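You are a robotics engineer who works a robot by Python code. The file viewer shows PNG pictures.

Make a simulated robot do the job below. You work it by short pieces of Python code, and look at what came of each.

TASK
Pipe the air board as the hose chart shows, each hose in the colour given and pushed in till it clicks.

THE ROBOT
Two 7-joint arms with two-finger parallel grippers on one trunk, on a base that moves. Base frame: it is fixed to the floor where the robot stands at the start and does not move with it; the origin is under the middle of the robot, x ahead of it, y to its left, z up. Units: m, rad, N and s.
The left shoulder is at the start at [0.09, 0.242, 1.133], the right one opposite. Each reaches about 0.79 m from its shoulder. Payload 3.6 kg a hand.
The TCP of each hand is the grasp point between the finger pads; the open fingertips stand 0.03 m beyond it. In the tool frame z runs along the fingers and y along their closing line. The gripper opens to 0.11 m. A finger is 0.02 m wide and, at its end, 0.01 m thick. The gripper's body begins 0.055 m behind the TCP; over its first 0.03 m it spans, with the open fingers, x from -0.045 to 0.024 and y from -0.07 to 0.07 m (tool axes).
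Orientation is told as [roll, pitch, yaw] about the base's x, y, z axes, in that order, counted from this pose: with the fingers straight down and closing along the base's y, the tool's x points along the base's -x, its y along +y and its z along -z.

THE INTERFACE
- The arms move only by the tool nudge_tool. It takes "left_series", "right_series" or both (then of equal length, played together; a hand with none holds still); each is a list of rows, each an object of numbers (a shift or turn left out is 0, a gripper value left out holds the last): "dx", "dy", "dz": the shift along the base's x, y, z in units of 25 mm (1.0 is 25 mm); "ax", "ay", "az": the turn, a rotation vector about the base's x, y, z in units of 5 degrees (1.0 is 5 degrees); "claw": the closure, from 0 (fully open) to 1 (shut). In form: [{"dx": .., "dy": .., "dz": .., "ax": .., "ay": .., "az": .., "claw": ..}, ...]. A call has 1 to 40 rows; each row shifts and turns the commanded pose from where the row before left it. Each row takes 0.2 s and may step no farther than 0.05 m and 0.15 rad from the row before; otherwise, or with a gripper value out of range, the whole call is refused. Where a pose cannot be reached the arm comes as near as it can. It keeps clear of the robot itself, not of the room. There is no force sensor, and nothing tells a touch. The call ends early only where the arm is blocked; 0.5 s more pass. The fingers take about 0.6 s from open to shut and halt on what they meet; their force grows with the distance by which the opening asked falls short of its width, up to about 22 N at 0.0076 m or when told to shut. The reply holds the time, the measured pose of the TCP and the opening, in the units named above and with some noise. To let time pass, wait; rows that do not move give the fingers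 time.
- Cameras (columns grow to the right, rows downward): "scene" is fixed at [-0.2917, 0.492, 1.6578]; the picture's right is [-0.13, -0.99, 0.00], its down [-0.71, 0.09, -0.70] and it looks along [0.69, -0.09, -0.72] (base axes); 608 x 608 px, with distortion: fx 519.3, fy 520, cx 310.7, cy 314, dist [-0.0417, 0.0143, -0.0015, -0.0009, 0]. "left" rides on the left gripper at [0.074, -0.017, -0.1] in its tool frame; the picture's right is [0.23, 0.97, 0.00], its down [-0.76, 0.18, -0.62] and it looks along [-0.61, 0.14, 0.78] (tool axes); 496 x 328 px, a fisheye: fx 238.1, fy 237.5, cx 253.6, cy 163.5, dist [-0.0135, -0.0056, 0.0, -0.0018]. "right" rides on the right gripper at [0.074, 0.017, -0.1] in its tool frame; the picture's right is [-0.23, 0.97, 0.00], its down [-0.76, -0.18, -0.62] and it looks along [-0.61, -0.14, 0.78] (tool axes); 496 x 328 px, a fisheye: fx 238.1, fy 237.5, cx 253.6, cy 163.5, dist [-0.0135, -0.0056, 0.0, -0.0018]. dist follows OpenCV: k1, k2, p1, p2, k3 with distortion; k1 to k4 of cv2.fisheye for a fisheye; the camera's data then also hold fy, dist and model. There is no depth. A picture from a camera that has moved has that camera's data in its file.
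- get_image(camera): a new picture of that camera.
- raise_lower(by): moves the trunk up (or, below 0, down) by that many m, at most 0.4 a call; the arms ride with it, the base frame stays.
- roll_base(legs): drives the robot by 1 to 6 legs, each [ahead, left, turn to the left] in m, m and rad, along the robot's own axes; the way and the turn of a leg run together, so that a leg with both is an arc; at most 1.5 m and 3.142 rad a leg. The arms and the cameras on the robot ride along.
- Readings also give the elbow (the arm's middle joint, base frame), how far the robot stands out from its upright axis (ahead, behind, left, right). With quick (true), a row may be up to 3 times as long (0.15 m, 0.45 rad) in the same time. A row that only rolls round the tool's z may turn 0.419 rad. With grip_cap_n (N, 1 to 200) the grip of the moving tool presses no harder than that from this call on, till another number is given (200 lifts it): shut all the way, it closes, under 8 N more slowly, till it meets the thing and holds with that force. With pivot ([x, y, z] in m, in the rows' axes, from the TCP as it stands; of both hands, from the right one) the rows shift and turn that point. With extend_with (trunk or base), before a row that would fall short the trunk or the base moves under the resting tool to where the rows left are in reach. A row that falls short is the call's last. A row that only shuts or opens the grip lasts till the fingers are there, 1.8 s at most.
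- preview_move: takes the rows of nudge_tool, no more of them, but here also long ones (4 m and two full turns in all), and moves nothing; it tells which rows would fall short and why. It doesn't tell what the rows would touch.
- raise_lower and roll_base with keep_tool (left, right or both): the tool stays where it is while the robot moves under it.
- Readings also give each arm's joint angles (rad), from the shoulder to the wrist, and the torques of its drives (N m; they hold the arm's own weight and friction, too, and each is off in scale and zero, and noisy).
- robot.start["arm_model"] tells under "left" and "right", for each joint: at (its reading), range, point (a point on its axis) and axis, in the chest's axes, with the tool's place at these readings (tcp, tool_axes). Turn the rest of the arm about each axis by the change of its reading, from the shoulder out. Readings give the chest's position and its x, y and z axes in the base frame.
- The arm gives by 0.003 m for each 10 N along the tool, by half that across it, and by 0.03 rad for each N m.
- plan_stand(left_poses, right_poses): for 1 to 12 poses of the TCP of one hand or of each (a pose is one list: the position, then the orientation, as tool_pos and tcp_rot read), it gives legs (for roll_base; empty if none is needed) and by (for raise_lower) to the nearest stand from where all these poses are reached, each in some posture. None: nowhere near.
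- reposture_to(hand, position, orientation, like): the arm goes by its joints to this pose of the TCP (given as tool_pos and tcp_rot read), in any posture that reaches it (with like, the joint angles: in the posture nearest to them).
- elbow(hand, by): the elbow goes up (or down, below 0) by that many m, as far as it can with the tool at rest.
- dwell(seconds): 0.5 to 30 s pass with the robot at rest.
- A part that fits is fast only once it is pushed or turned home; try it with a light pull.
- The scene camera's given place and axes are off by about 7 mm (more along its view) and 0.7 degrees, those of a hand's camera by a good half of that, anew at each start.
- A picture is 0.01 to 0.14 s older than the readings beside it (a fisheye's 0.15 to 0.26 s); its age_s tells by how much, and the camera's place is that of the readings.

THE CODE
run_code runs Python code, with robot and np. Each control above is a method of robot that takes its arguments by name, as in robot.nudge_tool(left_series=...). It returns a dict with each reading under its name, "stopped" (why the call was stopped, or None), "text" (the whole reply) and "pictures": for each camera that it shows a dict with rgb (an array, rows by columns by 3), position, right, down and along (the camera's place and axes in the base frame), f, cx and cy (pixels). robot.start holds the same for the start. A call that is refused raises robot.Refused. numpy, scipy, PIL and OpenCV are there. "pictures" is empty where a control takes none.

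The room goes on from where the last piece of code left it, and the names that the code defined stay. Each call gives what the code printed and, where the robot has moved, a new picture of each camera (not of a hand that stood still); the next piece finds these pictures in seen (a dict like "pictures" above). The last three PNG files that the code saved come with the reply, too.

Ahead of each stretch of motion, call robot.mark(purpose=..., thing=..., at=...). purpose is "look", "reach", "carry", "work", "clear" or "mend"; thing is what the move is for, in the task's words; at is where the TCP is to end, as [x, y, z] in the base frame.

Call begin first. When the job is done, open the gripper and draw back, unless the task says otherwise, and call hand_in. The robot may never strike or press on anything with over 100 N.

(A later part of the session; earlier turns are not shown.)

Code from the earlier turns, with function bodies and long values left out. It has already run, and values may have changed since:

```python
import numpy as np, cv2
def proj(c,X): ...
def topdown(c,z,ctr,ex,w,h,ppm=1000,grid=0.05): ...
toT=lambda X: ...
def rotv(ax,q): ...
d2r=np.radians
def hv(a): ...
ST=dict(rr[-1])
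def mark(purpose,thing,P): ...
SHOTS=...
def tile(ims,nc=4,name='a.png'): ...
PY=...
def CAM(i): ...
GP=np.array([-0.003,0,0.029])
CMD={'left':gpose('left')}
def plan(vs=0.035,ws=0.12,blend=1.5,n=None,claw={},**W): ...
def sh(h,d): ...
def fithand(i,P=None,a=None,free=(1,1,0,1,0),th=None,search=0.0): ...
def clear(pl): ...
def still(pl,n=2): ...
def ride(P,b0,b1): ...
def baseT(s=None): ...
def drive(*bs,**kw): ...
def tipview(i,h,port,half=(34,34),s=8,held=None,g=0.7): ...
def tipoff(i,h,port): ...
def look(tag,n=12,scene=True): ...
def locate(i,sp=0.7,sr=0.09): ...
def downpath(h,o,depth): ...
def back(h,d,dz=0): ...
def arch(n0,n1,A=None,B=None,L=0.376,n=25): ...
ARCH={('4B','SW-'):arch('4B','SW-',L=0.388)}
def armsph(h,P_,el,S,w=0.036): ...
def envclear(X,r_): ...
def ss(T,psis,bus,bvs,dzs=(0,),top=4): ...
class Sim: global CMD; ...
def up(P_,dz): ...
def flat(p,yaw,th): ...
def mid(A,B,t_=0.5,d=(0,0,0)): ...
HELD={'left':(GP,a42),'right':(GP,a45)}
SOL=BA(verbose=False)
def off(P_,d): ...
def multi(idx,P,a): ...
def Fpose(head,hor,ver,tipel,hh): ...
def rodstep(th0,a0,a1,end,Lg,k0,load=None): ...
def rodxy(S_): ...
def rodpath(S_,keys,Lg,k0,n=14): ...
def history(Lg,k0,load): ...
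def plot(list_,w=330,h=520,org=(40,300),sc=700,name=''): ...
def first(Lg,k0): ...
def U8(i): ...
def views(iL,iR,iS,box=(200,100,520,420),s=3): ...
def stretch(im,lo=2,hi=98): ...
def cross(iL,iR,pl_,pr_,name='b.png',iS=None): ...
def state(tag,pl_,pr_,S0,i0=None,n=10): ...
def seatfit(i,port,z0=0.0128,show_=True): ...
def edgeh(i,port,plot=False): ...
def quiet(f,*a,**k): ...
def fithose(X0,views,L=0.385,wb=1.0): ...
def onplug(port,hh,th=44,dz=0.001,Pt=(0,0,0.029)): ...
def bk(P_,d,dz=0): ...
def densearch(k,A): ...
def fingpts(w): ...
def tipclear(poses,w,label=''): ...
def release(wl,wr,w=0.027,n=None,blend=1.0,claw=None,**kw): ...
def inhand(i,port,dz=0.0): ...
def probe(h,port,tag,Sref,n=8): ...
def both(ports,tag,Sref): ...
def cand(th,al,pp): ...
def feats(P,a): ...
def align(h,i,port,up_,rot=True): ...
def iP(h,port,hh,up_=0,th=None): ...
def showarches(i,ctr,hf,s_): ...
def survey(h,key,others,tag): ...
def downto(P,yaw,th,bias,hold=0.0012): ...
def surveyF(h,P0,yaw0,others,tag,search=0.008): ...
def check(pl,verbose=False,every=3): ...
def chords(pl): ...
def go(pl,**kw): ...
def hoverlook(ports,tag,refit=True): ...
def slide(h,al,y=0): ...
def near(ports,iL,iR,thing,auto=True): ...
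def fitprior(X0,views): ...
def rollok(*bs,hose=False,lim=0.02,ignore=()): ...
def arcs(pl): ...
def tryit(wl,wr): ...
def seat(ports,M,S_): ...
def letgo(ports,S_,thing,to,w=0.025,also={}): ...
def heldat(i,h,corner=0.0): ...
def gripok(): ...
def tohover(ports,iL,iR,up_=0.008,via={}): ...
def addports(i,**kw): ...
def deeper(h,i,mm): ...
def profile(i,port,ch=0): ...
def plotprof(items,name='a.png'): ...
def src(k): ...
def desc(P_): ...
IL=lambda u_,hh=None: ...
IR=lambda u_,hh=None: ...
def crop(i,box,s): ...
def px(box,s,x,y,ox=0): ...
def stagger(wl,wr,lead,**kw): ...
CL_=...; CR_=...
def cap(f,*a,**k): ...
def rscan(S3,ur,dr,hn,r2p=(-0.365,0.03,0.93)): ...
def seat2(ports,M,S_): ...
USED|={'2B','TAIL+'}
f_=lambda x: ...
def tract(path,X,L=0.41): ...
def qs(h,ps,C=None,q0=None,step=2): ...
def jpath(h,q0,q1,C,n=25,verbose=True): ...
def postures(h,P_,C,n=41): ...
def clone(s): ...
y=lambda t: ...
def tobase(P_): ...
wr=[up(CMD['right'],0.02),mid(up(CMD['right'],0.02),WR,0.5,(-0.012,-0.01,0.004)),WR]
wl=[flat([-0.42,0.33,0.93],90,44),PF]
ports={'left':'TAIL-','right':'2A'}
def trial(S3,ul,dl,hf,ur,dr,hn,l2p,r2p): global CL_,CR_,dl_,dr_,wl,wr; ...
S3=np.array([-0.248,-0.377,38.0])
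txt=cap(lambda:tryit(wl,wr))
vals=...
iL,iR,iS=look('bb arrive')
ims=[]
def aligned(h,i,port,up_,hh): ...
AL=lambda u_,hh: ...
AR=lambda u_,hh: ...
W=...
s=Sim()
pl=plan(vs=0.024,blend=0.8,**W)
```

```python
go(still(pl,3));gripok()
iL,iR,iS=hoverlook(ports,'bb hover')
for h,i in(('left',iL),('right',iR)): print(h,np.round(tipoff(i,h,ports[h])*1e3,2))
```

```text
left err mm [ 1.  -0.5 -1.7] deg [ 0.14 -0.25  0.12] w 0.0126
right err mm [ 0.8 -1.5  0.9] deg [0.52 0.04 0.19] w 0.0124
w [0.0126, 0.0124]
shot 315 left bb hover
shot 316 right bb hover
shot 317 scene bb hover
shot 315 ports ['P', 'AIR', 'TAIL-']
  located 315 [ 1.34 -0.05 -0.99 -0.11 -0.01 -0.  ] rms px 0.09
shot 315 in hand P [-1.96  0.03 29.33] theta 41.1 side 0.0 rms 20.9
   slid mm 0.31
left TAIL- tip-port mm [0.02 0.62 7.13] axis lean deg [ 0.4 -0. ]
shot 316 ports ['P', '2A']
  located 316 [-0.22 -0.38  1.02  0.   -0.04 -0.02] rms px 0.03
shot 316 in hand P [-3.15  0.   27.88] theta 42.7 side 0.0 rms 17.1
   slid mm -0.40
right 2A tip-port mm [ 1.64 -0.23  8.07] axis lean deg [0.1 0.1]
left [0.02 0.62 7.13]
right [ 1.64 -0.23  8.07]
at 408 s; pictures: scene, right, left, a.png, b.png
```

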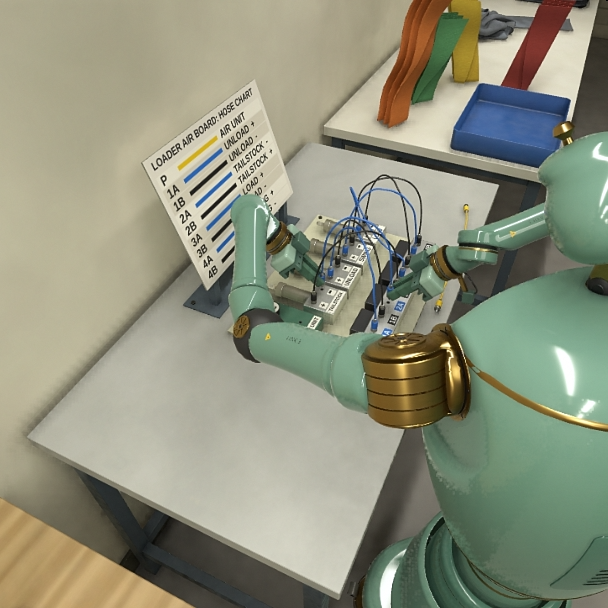

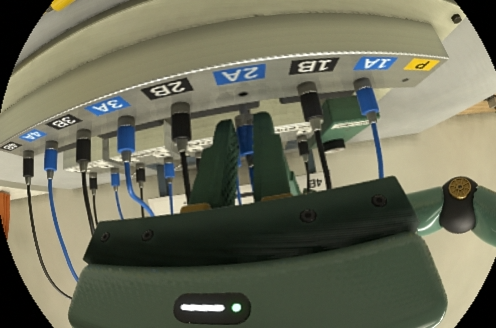

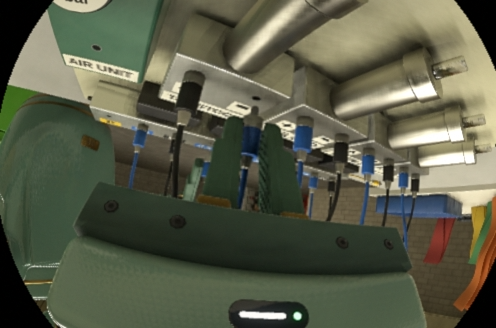

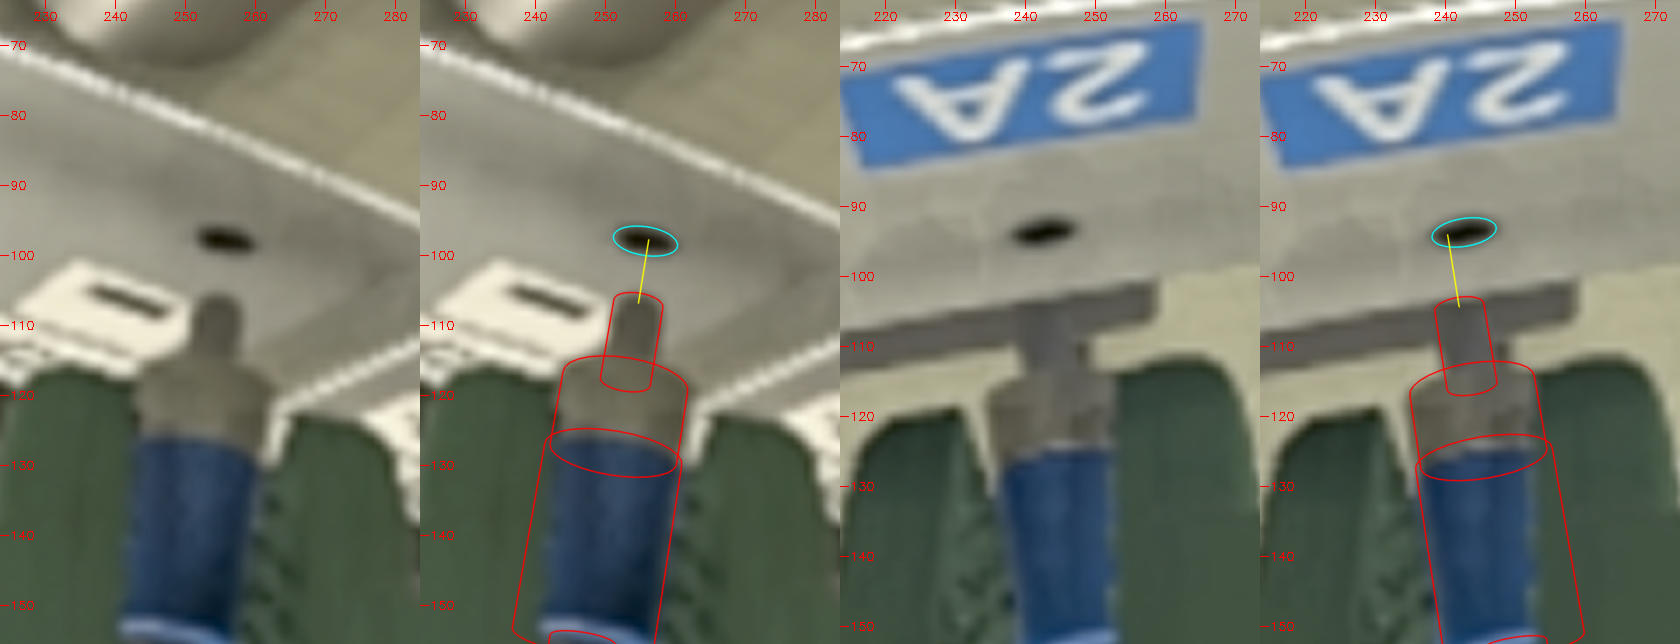

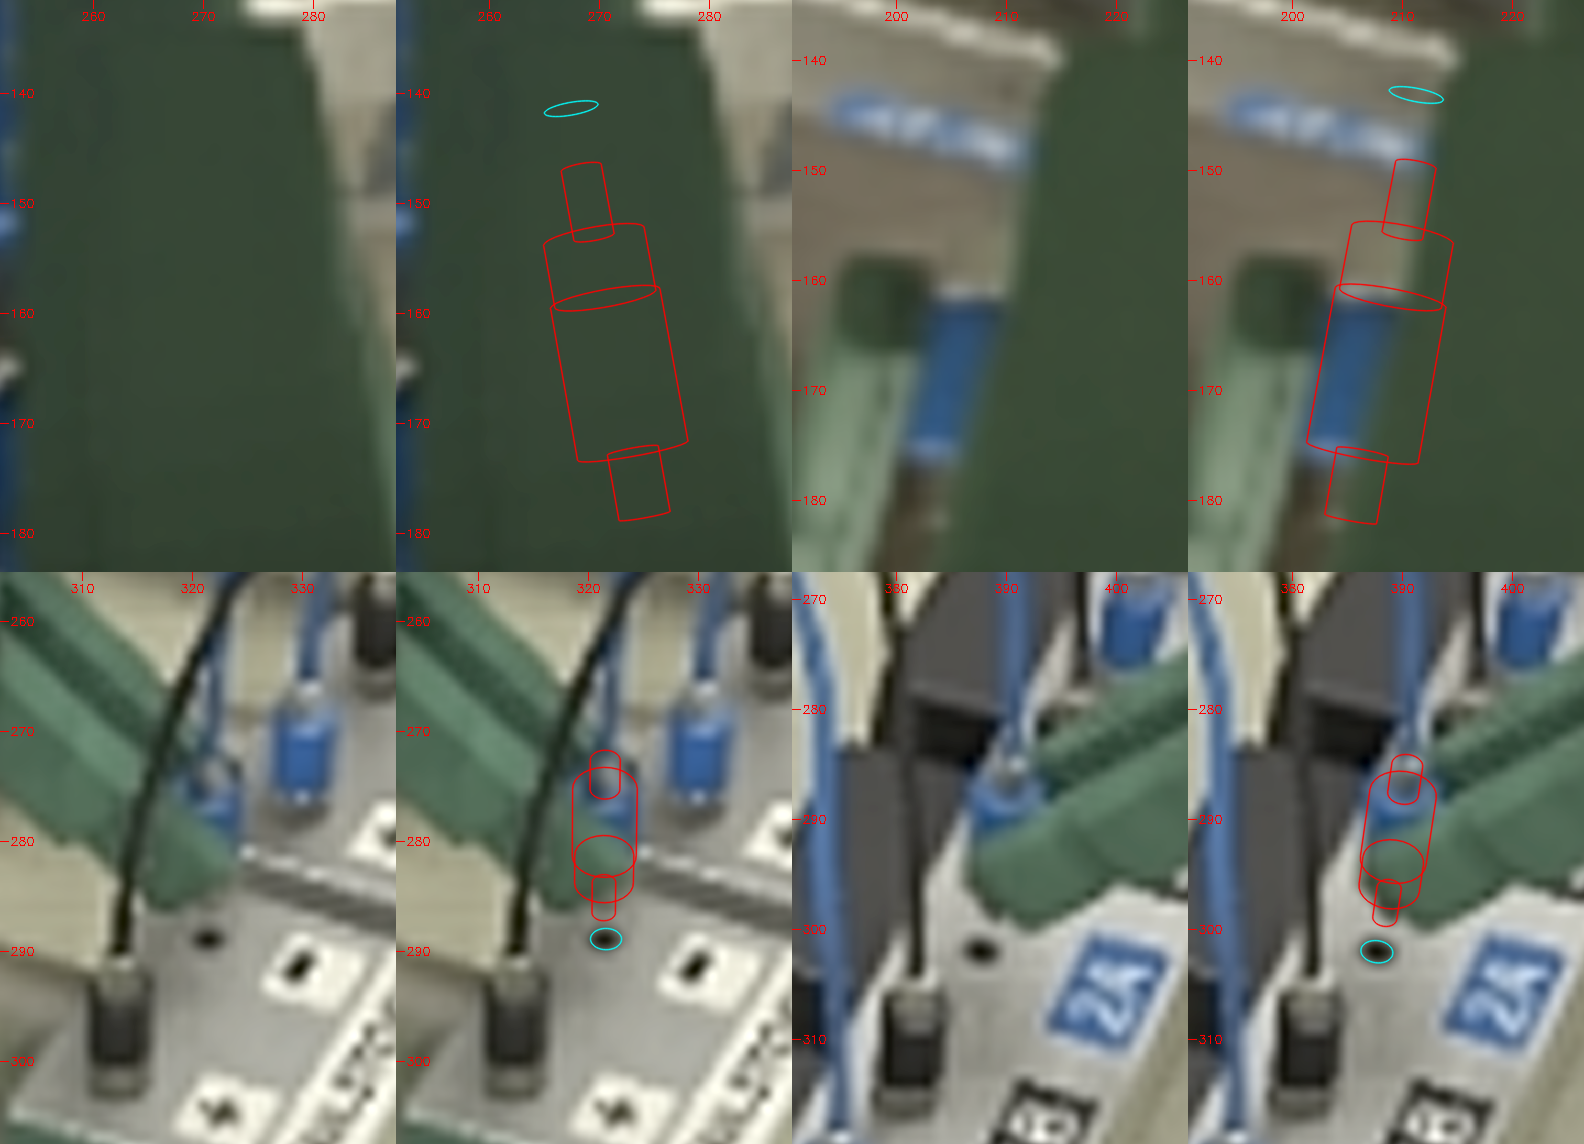

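```python
def seat3(ports,M,S_):
    z0={h:CMD[h][0][2]-M[h]['o'][2] for h in ports}
    W={h:downpath(h,M[h]['o'],0.005) for h in ports};quiet(go,still(plan(n=4,blend=0,**W),1));m=both(ports,'in',S_)
    def pic(m): tile(sum([tipview(m[h]['i'],h,p_,half=(30,38),s=7) for h,p_ in ports.items()],[]),4,'a.png')
    if any(m[h]['o'][2]>-0.0012 for h in ports): print('NOT IN');pic(m);return None
    for h in ports:
        z1=CMD[h][0][2]-m[h]['o'][2]+m[h]['F'][2]*0.00042;print(h,'z0 shift mm %.2f'%((z1-z0[h])*1e3));z0[h]=min(z0[h],(z0[h]+z1)/2)
    quiet(go,still(plan(n=4,**{h:[sh(h,[0,0,z0[h]-(0.0188 if h=='left' else 0.0178)-CMD[h][0][2]])] for h in ports}),1));m=both(ports,'home',S_);pic(m)
    return m,z0
def lightpull(ports,m,S_,first=0.0072):
    F0={h:m[h]['F'][2] for h in ports};st={h:min(first,F0[h]*0.0004) for h in ports}
    quiet(go,still(plan(n=2,**{h:[sh(h,[0,0,st[h]])] for h in ports}),2));m1=both(ports,'eased',S_);W={}
    for h in ports:
        k=np.clip((F0[h]-m1[h]['F'][2])/st[h],1700,3000);dz=(m1[h]['F'][2]+3.0)/k;print(h,'k N/mm %.2f dz %.2f'%(k/1e3,dz*1e3))
        if dz>0.0004: W[h]=[sh(h,[0,0,min(dz,0.004)])]
    if W: quiet(go,still(plan(n=1,**W),2));m1=both(ports,'light pull',S_)
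    tile(sum([tipview(m1[h]['i'],h,p_,half=(30,38),s=7) for h,p_ in ports.items()],[]),4,'a.png');return m1
slide('left',0.2);slide('right',-0.25)
M={h:dict(o=tipoff(i,h,ports[h])) for h,i in(('left',iL),('right',iR))};S0=dict(ST)
mark('work','blue hose into 2A and TAILSTOCK -',sh('left',[0,0,-0.016]))
out=seat3(ports,M,S0)
if out:
    m=out[0];plotprof([(m['left']['i'],'TAIL-'),(m['left']['i'],'UNL+'),(m['left']['i'],'TAIL+'),(m['right']['i'],'2A'),(m['right']['i'],'3A'),(m['right']['i'],'1A')],'b.png')
```

```text
>> left TAIL- in t 408.9 tip [-0.54 -1.46 -1.68] edge 8.1 F [-2.7  2.2  4.3] w 0.0126 ports 2
>> right 2A in t 408.9 tip [-0.21  0.13 -1.56] edge 7.8 F [ 3.  -4.1  6.7] w 0.0124 ports 1
left z0 shift mm -1.52
right z0 shift mm -0.62
>> left TAIL- home t 410.0 tip [-0.04 -0.93 -9.05] edge 7.9 F [-2.2  1.3 19.4] w 0.0126 ports 1
>> right 2A home t 410.0 tip [-0.32  0.63 -9.17] edge 7.8 F [ 4.6 -0.5 18.3] w 0.0124 ports 1
left TAIL- tip-port mm [-0.04 -0.93 -9.05] axis lean deg [ 0.8 -0.7]
right 2A tip-port mm [-0.32  0.63 -9.17] axis lean deg [0.4 1.5]
at 410 s; pictures: scene, right, left, a.png, b.png
```

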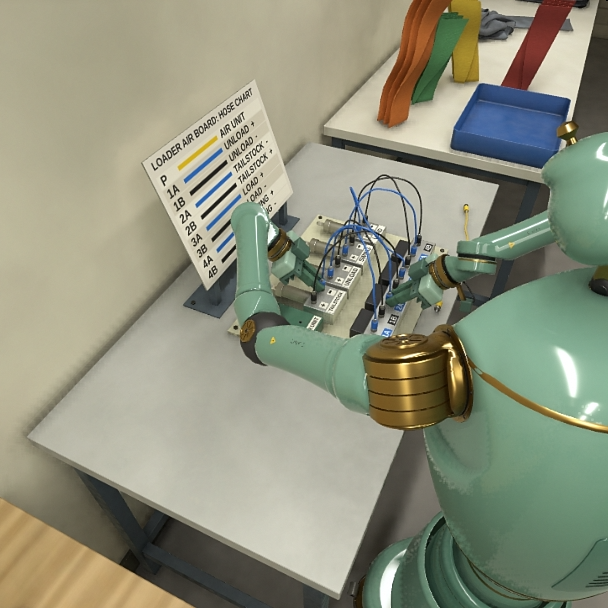

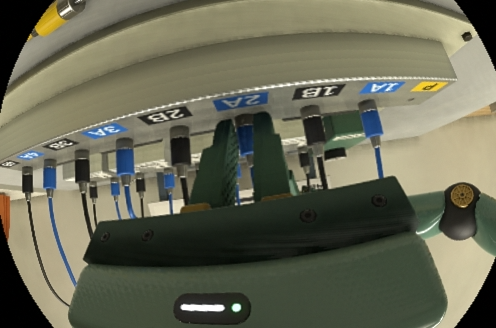

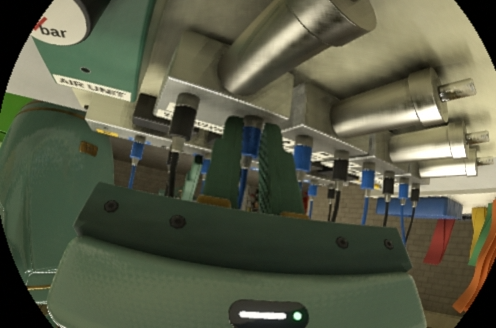

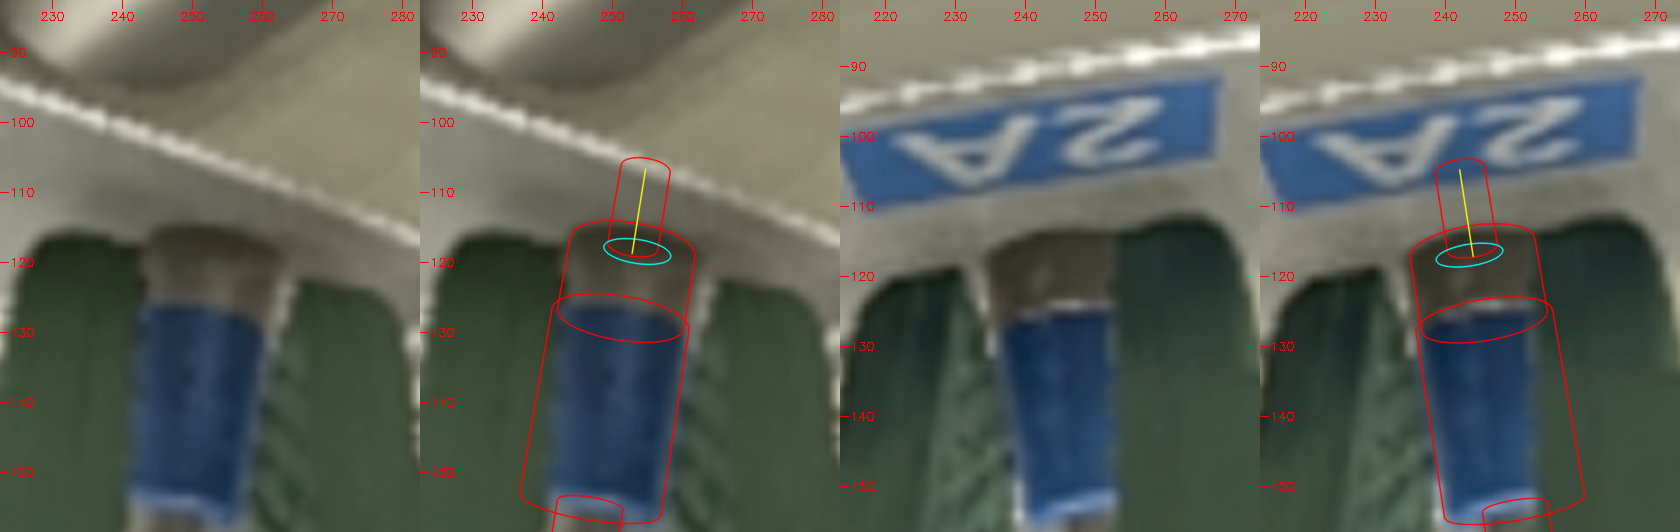

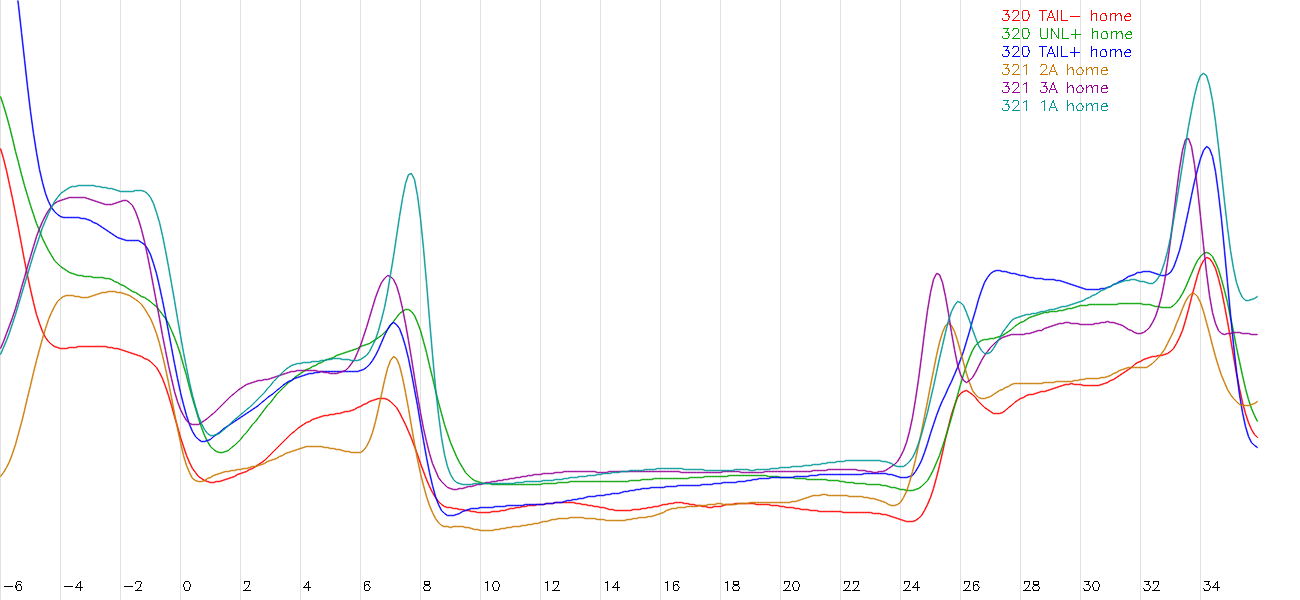

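```python
m=lightpull(ports,m,S0)
USED|={'2A','TAIL-'};ARCH[('2A','TAIL-')]=arch('2A','TAIL-',L=0.385)
plotprof([(m['left']['i'],'TAIL-'),(m['left']['i'],'UNL+'),(m['left']['i'],'TAIL+'),(m['right']['i'],'2A'),(m['right']['i'],'3A'),(m['right']['i'],'2B')],'b.png')
```

```text
>> left TAIL- eased t 410.9 tip [ 0.18 -0.06 -8.93] edge 7.9 F [0.1 1.4 6.2] w 0.0126 ports 2
>> right 2A eased t 410.9 tip [-0.65  0.54 -9.27] edge 7.8 F [ 2.2 -1.   3.9] w 0.0124 ports 1
left k N/mm 1.83 dz 5.02
right k N/mm 2.00 dz 3.45
>> left TAIL- light pull t 411.6 tip [-0.06 -0.56 -8.96] edge 8.1 F [ 0.7 -0.2 -5.5] w 0.0126 ports 2
>> right 2A light pull t 411.6 tip [ 0.47 -0.68 -8.74] edge 8.1 F [ 3.3 -0.7 -2.3] w 0.0124 ports 1
left TAIL- tip-port mm [-0.06 -0.56 -8.96] axis lean deg [ 0.1 -0. ]
right 2A tip-port mm [ 0.47 -0.68 -8.74] axis lean deg [0.2 0.1]
at 412 s; pictures: scene, a.png, b.png
```

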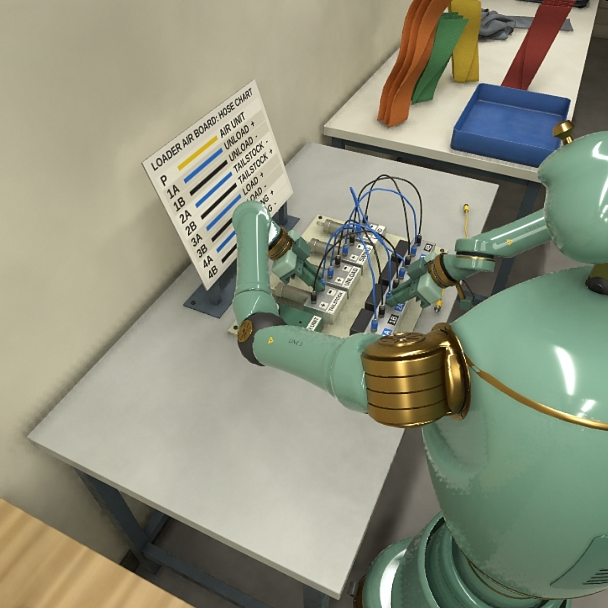

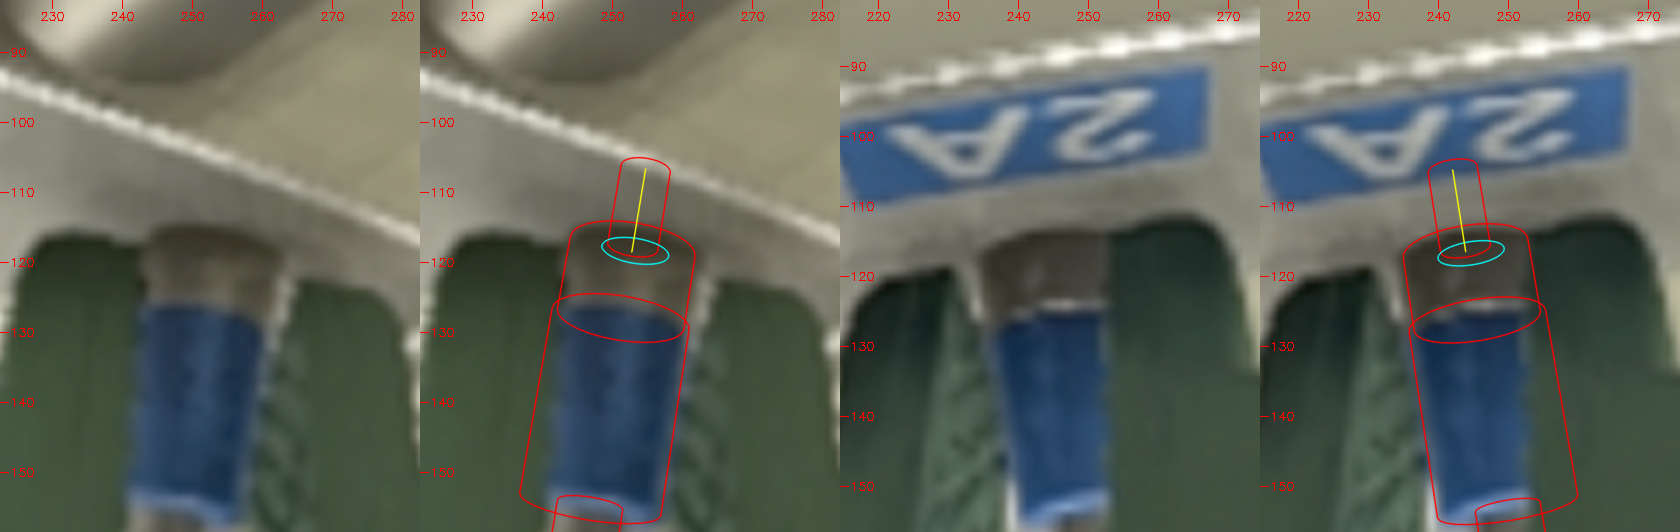

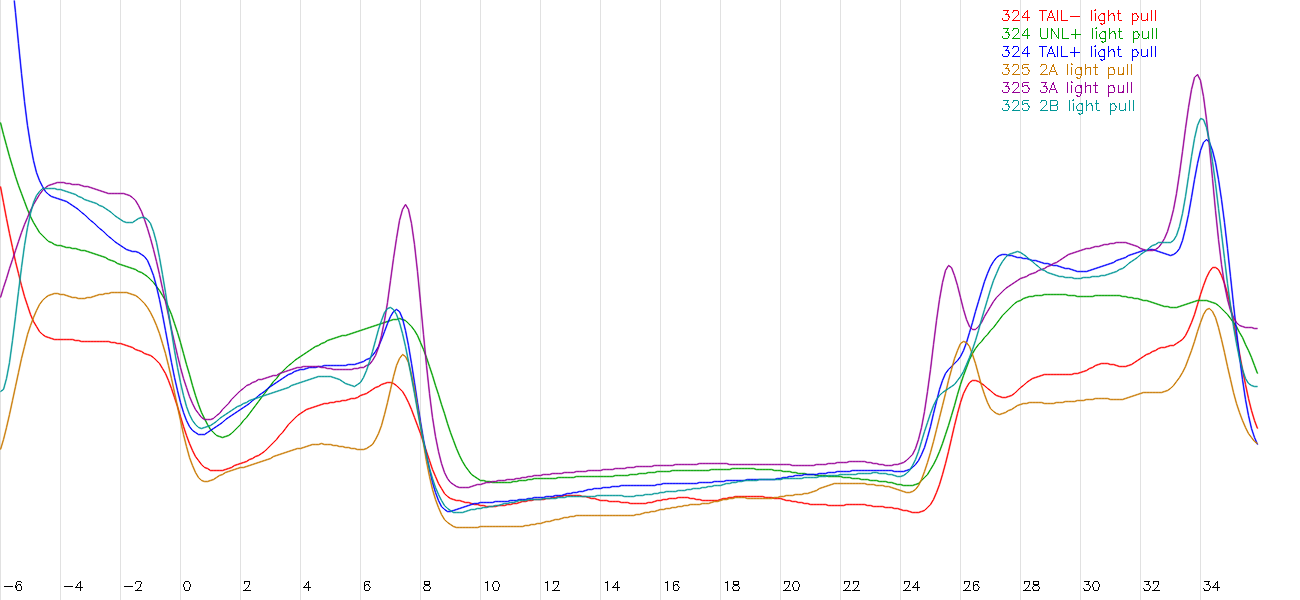

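```python
def tdT(i,z,u0,u1,v0,v1,ppm=2500,step=0.02):
    c=CAM(i);im=topdown(c,z,((u0+u1)/2,(v0+v1)/2),(1,0),u1-u0,v1-v0,ppm);im=np.clip(im,0,255).astype(np.uint8).copy();H,W=im.shape[:2]
    for u in np.arange(np.ceil(u0/step)*step,u1,step):
        x=int((u-u0)*ppm);cv2.line(im,(x,0),(x,8),(255,0,0),1);cv2.putText(im,'%d'%round(u*100),(x-8,20),0,0.4,(255,0,0),1)
    for v in np.arange(np.ceil(v0/step)*step,v1,step):
        y=int((v1-v)*ppm);cv2.line(im,(0,y),(8,y),(255,0,0),1);cv2.putText(im,'%d'%round(v*100),(10,y+4),0,0.4,(255,0,0),1)
    return im
cands=[]
for i,s_ in enumerate(SHOTS):
    if s_['cam']=='scene' or i not in SOL['nz']: continue
    c=CAM(i);d=np.array([0.17,-0.09,0.807])-c['position'];q=proj(c,np.array([0.17,-0.09,0.807]))[0]
    if d@c['along']>0 and 15<q[0]<480 and 10<q[1]<175 and np.hypot(q[0]-253,q[1]-163)<245: cands.append((round(float(np.linalg.norm(d)),3),i,s_['cam'],s_.get('tag'),q.round(),round(float(np.degrees(np.arcsin(-d[2]/np.linalg.norm(d)))))))
for c_ in sorted(cands)[:12]: print(c_)
tile([tdT(278,0.807,0.05,0.75,-0.16,0.02,2500)],1,'a.png')
```

```text
(0.137, 321, 'right', 'home', array([52., 26.]), 41)
(0.138, 323, 'right', 'eased', array([53., 26.]), 42)
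(0.139, 325, 'right', 'light pull', array([57., 25.]), 42)
(0.144, 319, 'right', 'in', array([59., 15.]), 44)
(0.219, 33, 'right', 'press', array([440.,  36.]), 24)
(0.219, 36, 'right', 'press2', array([440.,  38.]), 24)
(0.22, 38, 'right', 'pull', array([439.,  35.]), 25)
(0.221, 30, 'right', 'in', array([438.,  32.]), 25)
(0.225, 27, 'right', 'near', array([432.,  24.]), 28)
(0.227, 24, 'right', 'hover', array([427.,  21.]), 29)
(0.258, 40, 'right', 'released', array([407.,  25.]), 30)
(0.31, 43, 'right', 'pre r1N', array([452.,  30.]), 36)
at 412 s; pictures: a.png
```

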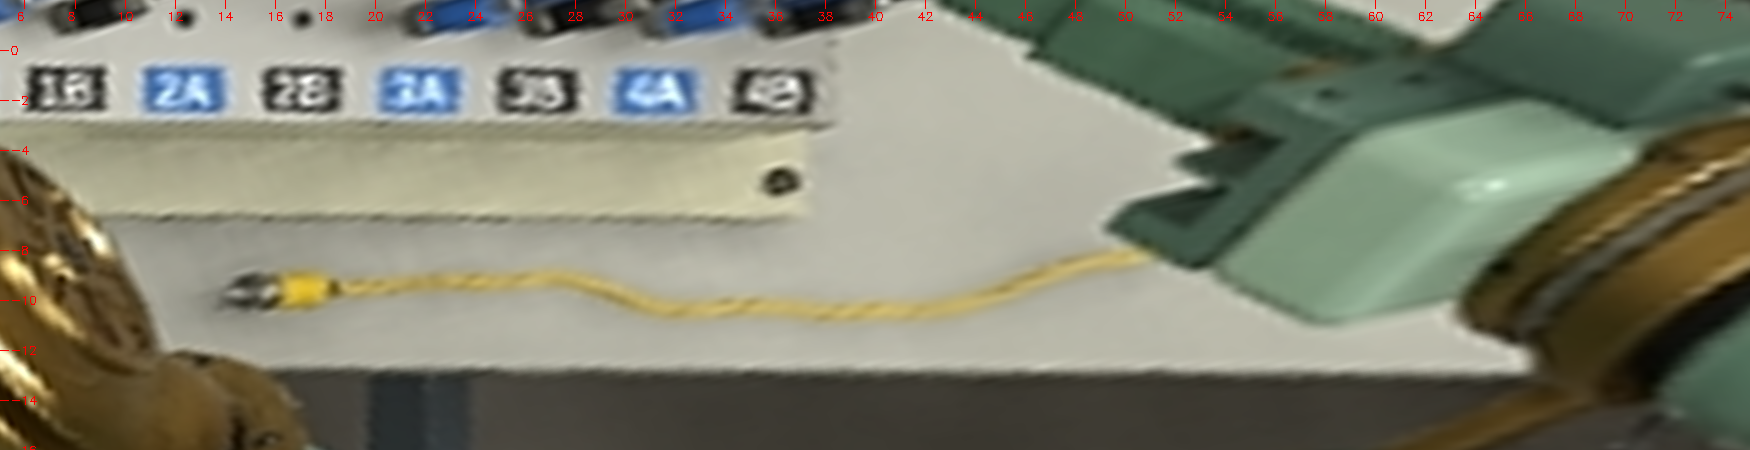

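```python
print(toT(np.zeros(3)),SOL['pl'],PY[('y',0)],PY[('y',1)])
yL=SOL['pl'][('y',0)];yR=SOL['pl'][('y',1)];PNg=flat(yL,181,47)
X,r_=armsph('right',PNg,np.array([0.4,-0.35,1.05]),np.array([0.3,-0.58,1.13]),0.026);print(envclear(X,r_));tipclear([PNg],0.026,'R')
for be in(35,45,55):
    WR=flat(np.r_[(yR-hv(be)*0.402)[:2],0.85],be+180,80);Fg=flat(yR,be-3,41);print('bearing',be,np.round(WR[0],3))
    res=ss([('right',PNg),('right',WR),('left',Fg)],[35,45,55,65],[-0.02,0.03,0.08,0.13,0.18],[-0.50,-0.55,-0.60,-0.65],top=3)
```

```text
[-0.2205 -0.453   0.    ] {('bb', 0): array([-0.4266,  0.0114,  0.8067]), ('y', 0): array([ 0.162 , -0.0961,  0.8067]), ('y', 1): array([ 0.5767, -0.0646,  0.8067]), 'tmp': array([-0.2511,  0.3524,  0.8067])} 185 5.825371155895904
((0.013778602481834847, 'manif'), (0.04908033601323234, 'arch4B'))
R fingers: table 2@0
bearing 35 [ 0.247 -0.295  0.85 ]
  0.68 (0.03, -0.5, 45.0, 0.0) mg 0.27 d 0.54 el [ 0.41 -0.36  1.01] arm 0.049 arch4B hand 0.014 manif tor 0.18 | mg 0.37 d 0.34 el [ 0.46 -0.4   1.25] arm 0.211 table hand 0.210 manif tor 0.04 | mg 0.33 d 0.56 el [ 0.16 -0.1   1.01] arm 0.067 table hand 0.127 manif tor 0.21
  0.37 (0.18, -0.55, 65.0, 0.0) mg 0.34 d 0.52 el [ 0.51 -0.3   1.  ] arm 0.049 arch4B hand 0.014 manif tor 0.18 | mg 0.32 d 0.34 el [ 0.52 -0.28  1.23] arm 0.211 table hand 0.210 manif tor 0.02 | mg 0.37 d 0.52 el [ 0.15 -0.13  0.99] arm 0.067 table hand 0.127 manif tor 0.18
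  -0.35 (0.13, -0.5, 55.0, 0.0) mg 0.34 d 0.50 el [ 0.5  -0.31  0.99] arm 0.049 arch4B hand 0.014 manif tor 0.17 | mg 0.28 d 0.32 el [ 0.51 -0.3   1.23] arm 0.211 table hand 0.210 manif tor -0.02 | mg 0.42 d 0.51 el [ 0.17 -0.07  1.01] arm 0.054 arch2B hand 0.127 manif tor 0.19
bearing 45 [ 0.292 -0.349  0.85 ]
  -0.46 (0.18, -0.55, 65.0, 0.0) mg 0.34 d 0.52 el [ 0.51 -0.3   1.  ] arm 0.049 arch4B hand 0.014 manif tor 0.18 | mg 0.15 d 0.28 el [ 0.52 -0.3   1.27] arm 0.245 table hand 0.261 manif tor -0.02 | mg 0.30 d 0.53 el [ 0.17 -0.15  0.99] arm 0.068 table hand 0.136 manif tor 0.17
bearing 55 [ 0.346 -0.394  0.85 ]
at 412 s; pictures: none, as the robot has not moved
```

```python
for be in(28,34):
    WR=flat(np.r_[(yR-hv(be)*0.402)[:2],0.85],be+180,80);Fg=flat(yR,be-3,41);print('bearing',be,np.round(WR[0],3))
    res=ss([('right',PNg),('right',WR),('left',Fg)],[40,45,50,55],[0.0,0.025,0.05,0.075,0.10],[-0.47,-0.49,-0.51,-0.53],top=4)
```

```text
bearing 28 [ 0.222 -0.253  0.85 ]
  0.80 (0.1, -0.53, 55.0, 0.0) mg 0.32 d 0.53 el [ 0.47 -0.33  1.01] arm 0.049 arch4B hand 0.014 manif tor 0.18 | mg 0.45 d 0.38 el [ 0.52 -0.33  1.13] arm 0.190 table hand 0.173 manif tor 0.05 | mg 0.38 d 0.54 el [ 0.15 -0.11  1.01] arm 0.067 table hand 0.124 manif tor 0.20
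  0.80 (0.05, -0.51, 50.0, 0.0) mg 0.34 d 0.53 el [ 0.44 -0.35  1.01] arm 0.049 arch4B hand 0.014 manif tor 0.19 | mg 0.49 d 0.37 el [ 0.49 -0.36  1.17] arm 0.190 table hand 0.173 manif tor 0.06 | mg 0.32 d 0.56 el [ 0.15 -0.1   1.01] arm 0.067 table hand 0.124 manif tor 0.21
  0.78 (0.03, -0.49, 45.0, 0.0) mg 0.31 d 0.53 el [ 0.42 -0.36  1.01] arm 0.049 arch4B hand 0.014 manif tor 0.19 | mg 0.43 d 0.37 el [ 0.46 -0.37  1.21] arm 0.190 table hand 0.173 manif tor 0.05 | mg 0.36 d 0.56 el [ 0.15 -0.08  1.01] arm 0.063 arch2B hand 0.124 manif tor 0.21
  0.77 (0.05, -0.49, 50.0, 0.0) mg 0.40 d 0.51 el [ 0.46 -0.33  1.03] arm 0.049 arch4B hand 0.014 manif tor 0.19 | mg 0.35 d 0.35 el [ 0.45 -0.33  1.26] arm 0.190 table hand 0.173 manif tor 0.04 | mg 0.31 d 0.55 el [ 0.15 -0.09  1.01] arm 0.065 arch2B hand 0.124 manif tor 0.20
bearing 34 [ 0.243 -0.289  0.85 ]
  0.74 (0.03, -0.49, 45.0, 0.0) mg 0.31 d 0.53 el [ 0.42 -0.36  1.01] arm 0.049 arch4B hand 0.014 manif tor 0.19 | mg 0.35 d 0.33 el [ 0.46 -0.39  1.25] arm 0.208 table hand 0.204 manif tor 0.04 | mg 0.31 d 0.56 el [ 0.16 -0.1   1.01] arm 0.067 table hand 0.127 manif tor 0.21
  0.70 (0.0, -0.47, 40.0, 0.0) mg 0.28 d 0.54 el [ 0.4  -0.37  1.01] arm 0.049 arch4B hand 0.014 manif tor 0.18 | mg 0.37 d 0.34 el [ 0.45 -0.41  1.25] arm 0.208 table hand 0.204 manif tor 0.04 | mg 0.34 d 0.56 el [ 0.16 -0.08  1.01] arm 0.063 arch2B hand 0.127 manif tor 0.21
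  0.69 (0.05, -0.51, 50.0, 0.0) mg 0.34 d 0.53 el [ 0.44 -0.35  1.01] arm 0.049 arch4B hand 0.014 manif tor 0.19 | mg 0.35 d 0.33 el [ 0.47 -0.37  1.25] arm 0.208 table hand 0.204 manif tor 0.04 | mg 0.27 d 0.56 el [ 0.16 -0.12  1.01] arm 0.067 table hand 0.127 manif tor 0.20
  0.68 (0.05, -0.53, 50.0, 0.0) mg 0.27 d 0.55 el [ 0.42 -0.36  1.02] arm 0.049 arch4B hand 0.014 manif tor 0.19 | mg 0.43 d 0.35 el [ 0.5  -0.39  1.21] arm 0.208 table hand 0.204 manif tor 0.05 | mg 0.28 d 0.57 el [ 0.15 -0.13  1.02] arm 0.067 table hand 0.127 manif tor 0.21
at 412 s; pictures: none, as the robot has not moved
```

```python
for hf,hn in((135,280),(150,285)):
    print(hf,hn);res=ss([('left',iP('left','AIR',hf,-0.008)),('right',iP('right','P',hn,-0.008,47)),('left',iP('left','AIR',hf,0.2)),('right',off(iP('right','P',hn,0.15,47),[0,-0.04,0]))],[25,35,45],[-0.38,-0.34,-0.30,-0.26],[-0.39,-0.42,-0.45],top=3)
SA=baseT();SY=np.array([0.06,-0.505,50.0])
bl=back('left',0.05,0.004);br=back('right',0.05,0.004)
TL=ride(flat([0.02,0.02,1.10],50,55),SY,SA);TR=ride(flat([0.215,-0.20,0.915],195,72),SY,SA);print(desc(TL),desc(TR))
wlA=[bl,flat([-0.03,0.22,1.0],95,108),TL];wrA=[br,mid(br,TR,0.45,(0.025,-0.025,0.005)),TR]
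s=Sim();s.arms(left=wlA,right=wrA);s.roll(SY)
s.arms(right=[up(PNg,0.04)]);s.arms(right=[PNg])
be=32;WR=flat(np.r_[(yR-hv(be)*0.402)[:2],0.85],be+180,80);PF=flat(yR+[0,0,0.035],be-3,41)
s.arms(right=[up(PNg,0.025),mid(up(PNg,0.025),WR,0.5,(-0.008,-0.004,0.005)),WR])
s.arms(left=[flat([0.24,-0.02,1.10],42,50),flat([0.47,-0.06,0.96],33,43),PF]);s.arms(left=[up(PF,-0.035)]);sY=s
```

```text
135 280
  0.92 (-0.38, -0.45, 35.0, 0.0) mg 0.53 d 0.56 el [-0.39  0.09  1.03] arm 0.078 gauge hand 0.019 gauge tor 0.35 | mg 0.41 d 0.48 el [ 0.08 -0.41  1.11] arm 0.080 arch1A hand 0.013 arch1A tor 0.19 | mg 0.37 d 0.55 el [-0.35  0.09  1.09] arm 0.175 chart hand 0.128 arch2B tor 0.35 | mg 0.46 d 0.43 el [ 0.07 -0.45  1.28] arm 0.179 arch1A hand 0.088 arch1A tor 0.17
  0.90 (-0.38, -0.42, 35.0, 0.0) mg 0.52 d 0.53 el [-0.41  0.12  1.04] arm 0.078 gauge hand 0.019 gauge tor 0.34 | mg 0.47 d 0.45 el [ 0.1  -0.4   1.11] arm 0.080 arch1A hand 0.013 arch1A tor 0.19 | mg 0.36 d 0.53 el [-0.36  0.13  1.08] arm 0.175 chart hand 0.128 arch2B tor 0.34 | mg 0.52 d 0.40 el [ 0.08 -0.44  1.28] arm 0.179 arch1A hand 0.088 arch1A tor 0.16
  0.68 (-0.34, -0.42, 35.0, 0.0) mg 0.52 d 0.51 el [-0.41  0.12  1.03] arm 0.078 gauge hand 0.019 gauge tor 0.34 | mg 0.32 d 0.44 el [ 0.13 -0.38  1.11] arm 0.080 arch1A hand 0.013 arch1A tor 0.17 | mg 0.27 d 0.51 el [-0.36  0.13  1.07] arm 0.175 chart hand 0.128 arch2B tor 0.34 | mg 0.52 d 0.39 el [ 0.1  -0.42  1.3 ] arm 0.179 arch1A hand 0.088 arch1A tor 0.13
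150 285
  1.19 (-0.34, -0.42, 35.0, 0.0) mg 0.51 d 0.47 el [-0.44  0.14  1.09] arm 0.086 gauge hand 0.019 gauge tor 0.34 | mg 0.48 d 0.45 el [ 0.13 -0.39  1.11] arm 0.076 arch1A hand 0.010 arch1A tor 0.18 | mg 0.49 d 0.47 el [-0.38  0.13  1.05] arm 0.203 table hand 0.133 arch2B tor 0.33 | mg 0.52 d 0.39 el [ 0.11 -0.43  1.29] arm 0.176 arch1A hand 0.086 arch1A tor 0.14
  1.07 (-0.38, -0.45, 45.0, 0.0) mg 0.55 d 0.55 el [-0.42  0.08  1.05] arm 0.086 gauge hand 0.019 gauge tor 0.33 | mg 0.49 d 0.45 el [ 0.11 -0.38  1.13] arm 0.076 arch1A hand 0.010 arch1A tor 0.21 | mg 0.53 d 0.55 el [-0.4   0.09  1.12] arm 0.209 chart hand 0.133 arch2B tor 0.33 | mg 0.43 d 0.39 el [ 0.11 -0.44  1.26] arm 0.176 arch1A hand 0.086 arch1A tor 0.19
  1.01 (-0.38, -0.42, 45.0, 0.0) mg 0.49 d 0.53 el [-0.44  0.12  1.08] arm 0.086 gauge hand 0.019 gauge tor 0.32 | mg 0.40 d 0.42 el [ 0.13 -0.38  1.11] arm 0.076 arch1A hand 0.010 arch1A tor 0.21 | mg 0.50 d 0.53 el [-0.42  0.12  1.12] arm 0.209 chart hand 0.133 arch2B tor 0.32 | mg 0.47 d 0.36 el [ 0.12 -0.43  1.26] arm 0.176 arch1A hand 0.086 arch1A tor 0.17
(array([-0.171,  0.142,  1.1  ]), 'head 37 el -55', 'y', array([ 0.6, -0.8,  0. ])) (array([-0.03 , -0.116,  0.915]), 'head 182 el -72', 'y', array([-0.04,  1.  ,  0.  ]))
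    left rows 20 bad [] mg 0.04 d 0.551 |J6| 1.97 q [ 1.96  1.68 -1.02  2.48  2.34 -1.97 -1.69] el [-0.52  0.11  1.14]
    right rows 20 bad [] mg 0.39 d 0.405 |J6| 0.77 q [ 1.99  0.09 -1.79  1.87 -1.53  1.31 -1.26] el [ 0.22 -0.33  1.19]
arms | lhand 12 arch2B@0, larm 49 chart@1, rhand 22 arch2B@0
roll | 
    right rows 6 bad [] mg 0.37 d 0.508 |J6| 1.16 q [ 1.57 -0.04 -1.71  1.33 -1.37  1.16 -1.47] el [ 0.47 -0.33  1.06]
arms | rhand 33 manif@5, rarm 58 arch4B@5
    right rows 2 bad [] mg 0.35 d 0.519 |J6| 1.16 q [ 1.47 -0.05 -1.71  1.26 -1.44  1.16 -1.53] el [ 0.46 -0.33  1.03]
arms | rhand 13 manif@1, rarm 49 arch4B@1
    right rows 9 bad [] mg 0.36 d 0.513 |J6| 1.17 q [ 1.98  0.12 -1.96  2.15 -1.78  1.22 -1.23] el [ 0.51 -0.36  1.18]
arms | rhand 25 manif@0, rarm 53 arch4B@0, rtor 26 @8
    left rows 21 bad [] mg 0.02 d 0.536 |J6| 1.10 q [ 1.48 -0.04 -1.62  1.15  0.83 -1.1  -1.68] el [ 0.16 -0.08  1.04]
arms | larm 22 arch2A@14, rtor 26 @0, L-R 32 @14
    left rows 2 bad [] mg 0.34 d 0.546 |J6| 1.03 q [ 1.4  -0.06 -1.62  1.07  0.74 -1.03 -1.69] el [ 0.16 -0.09  1.02]
arms | rtor 26 @0, L-R 58 @1
at 412 s; pictures: none, as the robot has not moved
```

```python
for SY in(np.array([0.06,-0.51,49.0]),np.array([0.09,-0.53,52.0])):
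    print('=====',SY)
    TL=ride(flat([0.26,0.01,1.095],42,50),SY,SA);TR=ride(flat([0.225,-0.21,0.915],195,72),SY,SA);print(desc(TL),desc(TR))
    wlA=[bl,flat([0.025,0.215,1.0],105,118),flat([0.02,0.17,1.085],75,85),TL];wrA=[br,mid(br,TR,0.45,(0.025,-0.025,0.005)),TR]
    s=Sim();s.arms(left=wlA,right=wrA);s.roll(SY)
    s.arms(right=[up(PNg,0.04)]);s.arms(right=[PNg])
    s.arms(right=[up(PNg,0.025),mid(up(PNg,0.025),WR,0.5,(-0.008,-0.004,0.005)),WR])
    s.arms(left=[flat([0.41,-0.02,1.05],38,47),flat([0.53,-0.06,0.92],32,42),PF]);s.arms(left=[up(PF,-0.035)]);sY=s
```

```text
===== [ 0.06 -0.51 49.  ]
(array([0.053, 0.089, 1.095]), 'head 30 el -50', 'y', array([ 0.5 , -0.87,  0.  ])) (array([-0.026, -0.119,  0.915]), 'head 183 el -72', 'y', array([-0.05,  1.  ,  0.  ]))
    left rows 21 bad [] mg 0.11 d 0.553 |J6| 2.03 q [ 1.85  0.88 -1.15  2.21  1.92 -2.03 -1.33] el [-0.28  0.18  1.16]
    right rows 21 bad [] mg 0.39 d 0.403 |J6| 0.77 q [ 2.08  0.08 -1.88  1.87 -1.4   1.21 -1.3 ] el [ 0.21 -0.33  1.22]
arms | lhand 13 arch2B@0, larm 49 chart@1, rhand 22 arch2B@0
roll | 
    right rows 6 bad [] mg 0.32 d 0.517 |J6| 1.11 q [ 1.6  -0.08 -1.75  1.28 -1.3   1.15 -1.52] el [ 0.46 -0.33  1.07]
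arms | rhand 33 manif@5, rarm 58 arch4B@5, L-R 57 @1
    right rows 2 bad [] mg 0.30 d 0.528 |J6| 1.15 q [ 1.5  -0.1  -1.75  1.2  -1.36  1.15 -1.57] el [ 0.45 -0.33  1.04]
arms | rhand 13 manif@1, rarm 49 arch4B@1
    right rows 9 bad [] mg 0.31 d 0.522 |J6| 1.11 q [ 2.04  0.07 -2.01  2.12 -1.7   1.14 -1.25] el [ 0.5  -0.36  1.2 ]
arms | rhand 25 manif@0, rarm 53 arch4B@0, rtor 29 @8
    left rows 14 bad [] mg 0.33 d 0.533 |J6| 1.15 q [ 1.4  -0.01 -1.49  1.17  0.78 -1.15 -1.74] el [ 0.15 -0.08  1.02]
arms | larm 22 arch2A@7, rtor 29 @0, L-R 55 @9
    left rows 2 bad [] mg 0.37 d 0.543 |J6| 1.07 q [ 1.33 -0.03 -1.49  1.09  0.69 -1.07 -1.77] el [ 0.15 -0.09  1.  ]
arms | rtor 29 @0, L-R 52 @1
===== [ 0.09 -0.53 52.  ]
(array([0.054, 0.099, 1.095]), 'head 27 el -50', 'y', array([ 0.46, -0.89,  0.  ])) (array([-0.037, -0.104,  0.915]), 'head 180 el -72', 'y', array([-0.,  1.,  0.]))
    left rows 22 bad [] mg 0.12 d 0.553 |J6| 1.98 q [ 1.8   0.91 -1.11  2.18  1.9  -1.98 -1.46] el [-0.29  0.18  1.15]
    right rows 22 bad [] mg 0.39 d 0.413 |J6| 0.77 q [ 2.04  0.05 -1.83  1.83 -1.46  1.24 -1.22] el [ 0.21 -0.32  1.2 ]
arms | lhand 13 arch2B@0, larm 49 chart@1, rhand 22 arch2B@0
roll | 
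    right rows 6 bad [] mg 0.29 d 0.525 |J6| 1.13 q [ 1.57 -0.12 -1.71  1.23 -1.36  1.16 -1.47] el [ 0.47 -0.33  1.06]
arms | rhand 33 manif@5, rarm 58 arch4B@5, L-R 57 @1
    right rows 2 bad [] mg 0.27 d 0.535 |J6| 1.16 q [ 1.47 -0.13 -1.71  1.15 -1.42  1.16 -1.52] el [ 0.46 -0.33  1.03]
arms | rhand 13 manif@1, rarm 49 arch4B@1
    right rows 9 bad [] mg 0.28 d 0.530 |J6| 1.16 q [ 2.    0.02 -1.96  2.07 -1.72  1.18 -1.19] el [ 0.51 -0.35  1.19]
arms | rhand 25 manif@0, rarm 53 arch4B@0, rtor 31 @8
    left rows 14 bad [] mg 0.34 d 0.524 |J6| 1.11 q [ 1.42  0.03 -1.54  1.23  0.8  -1.11 -1.76] el [ 0.15 -0.09  1.02]
arms | larm 37 arch2A@8, rtor 31 @0, L-R 53 @9
    left rows 2 bad [] mg 0.41 d 0.534 |J6| 1.04 q [ 1.35  0.01 -1.54  1.16  0.71 -1.04 -1.78] el [ 0.15 -0.1   1.  ]
arms | rtor 31 @0, L-R 49 @1
at 412 s; pictures: none, as the robot has not moved
```

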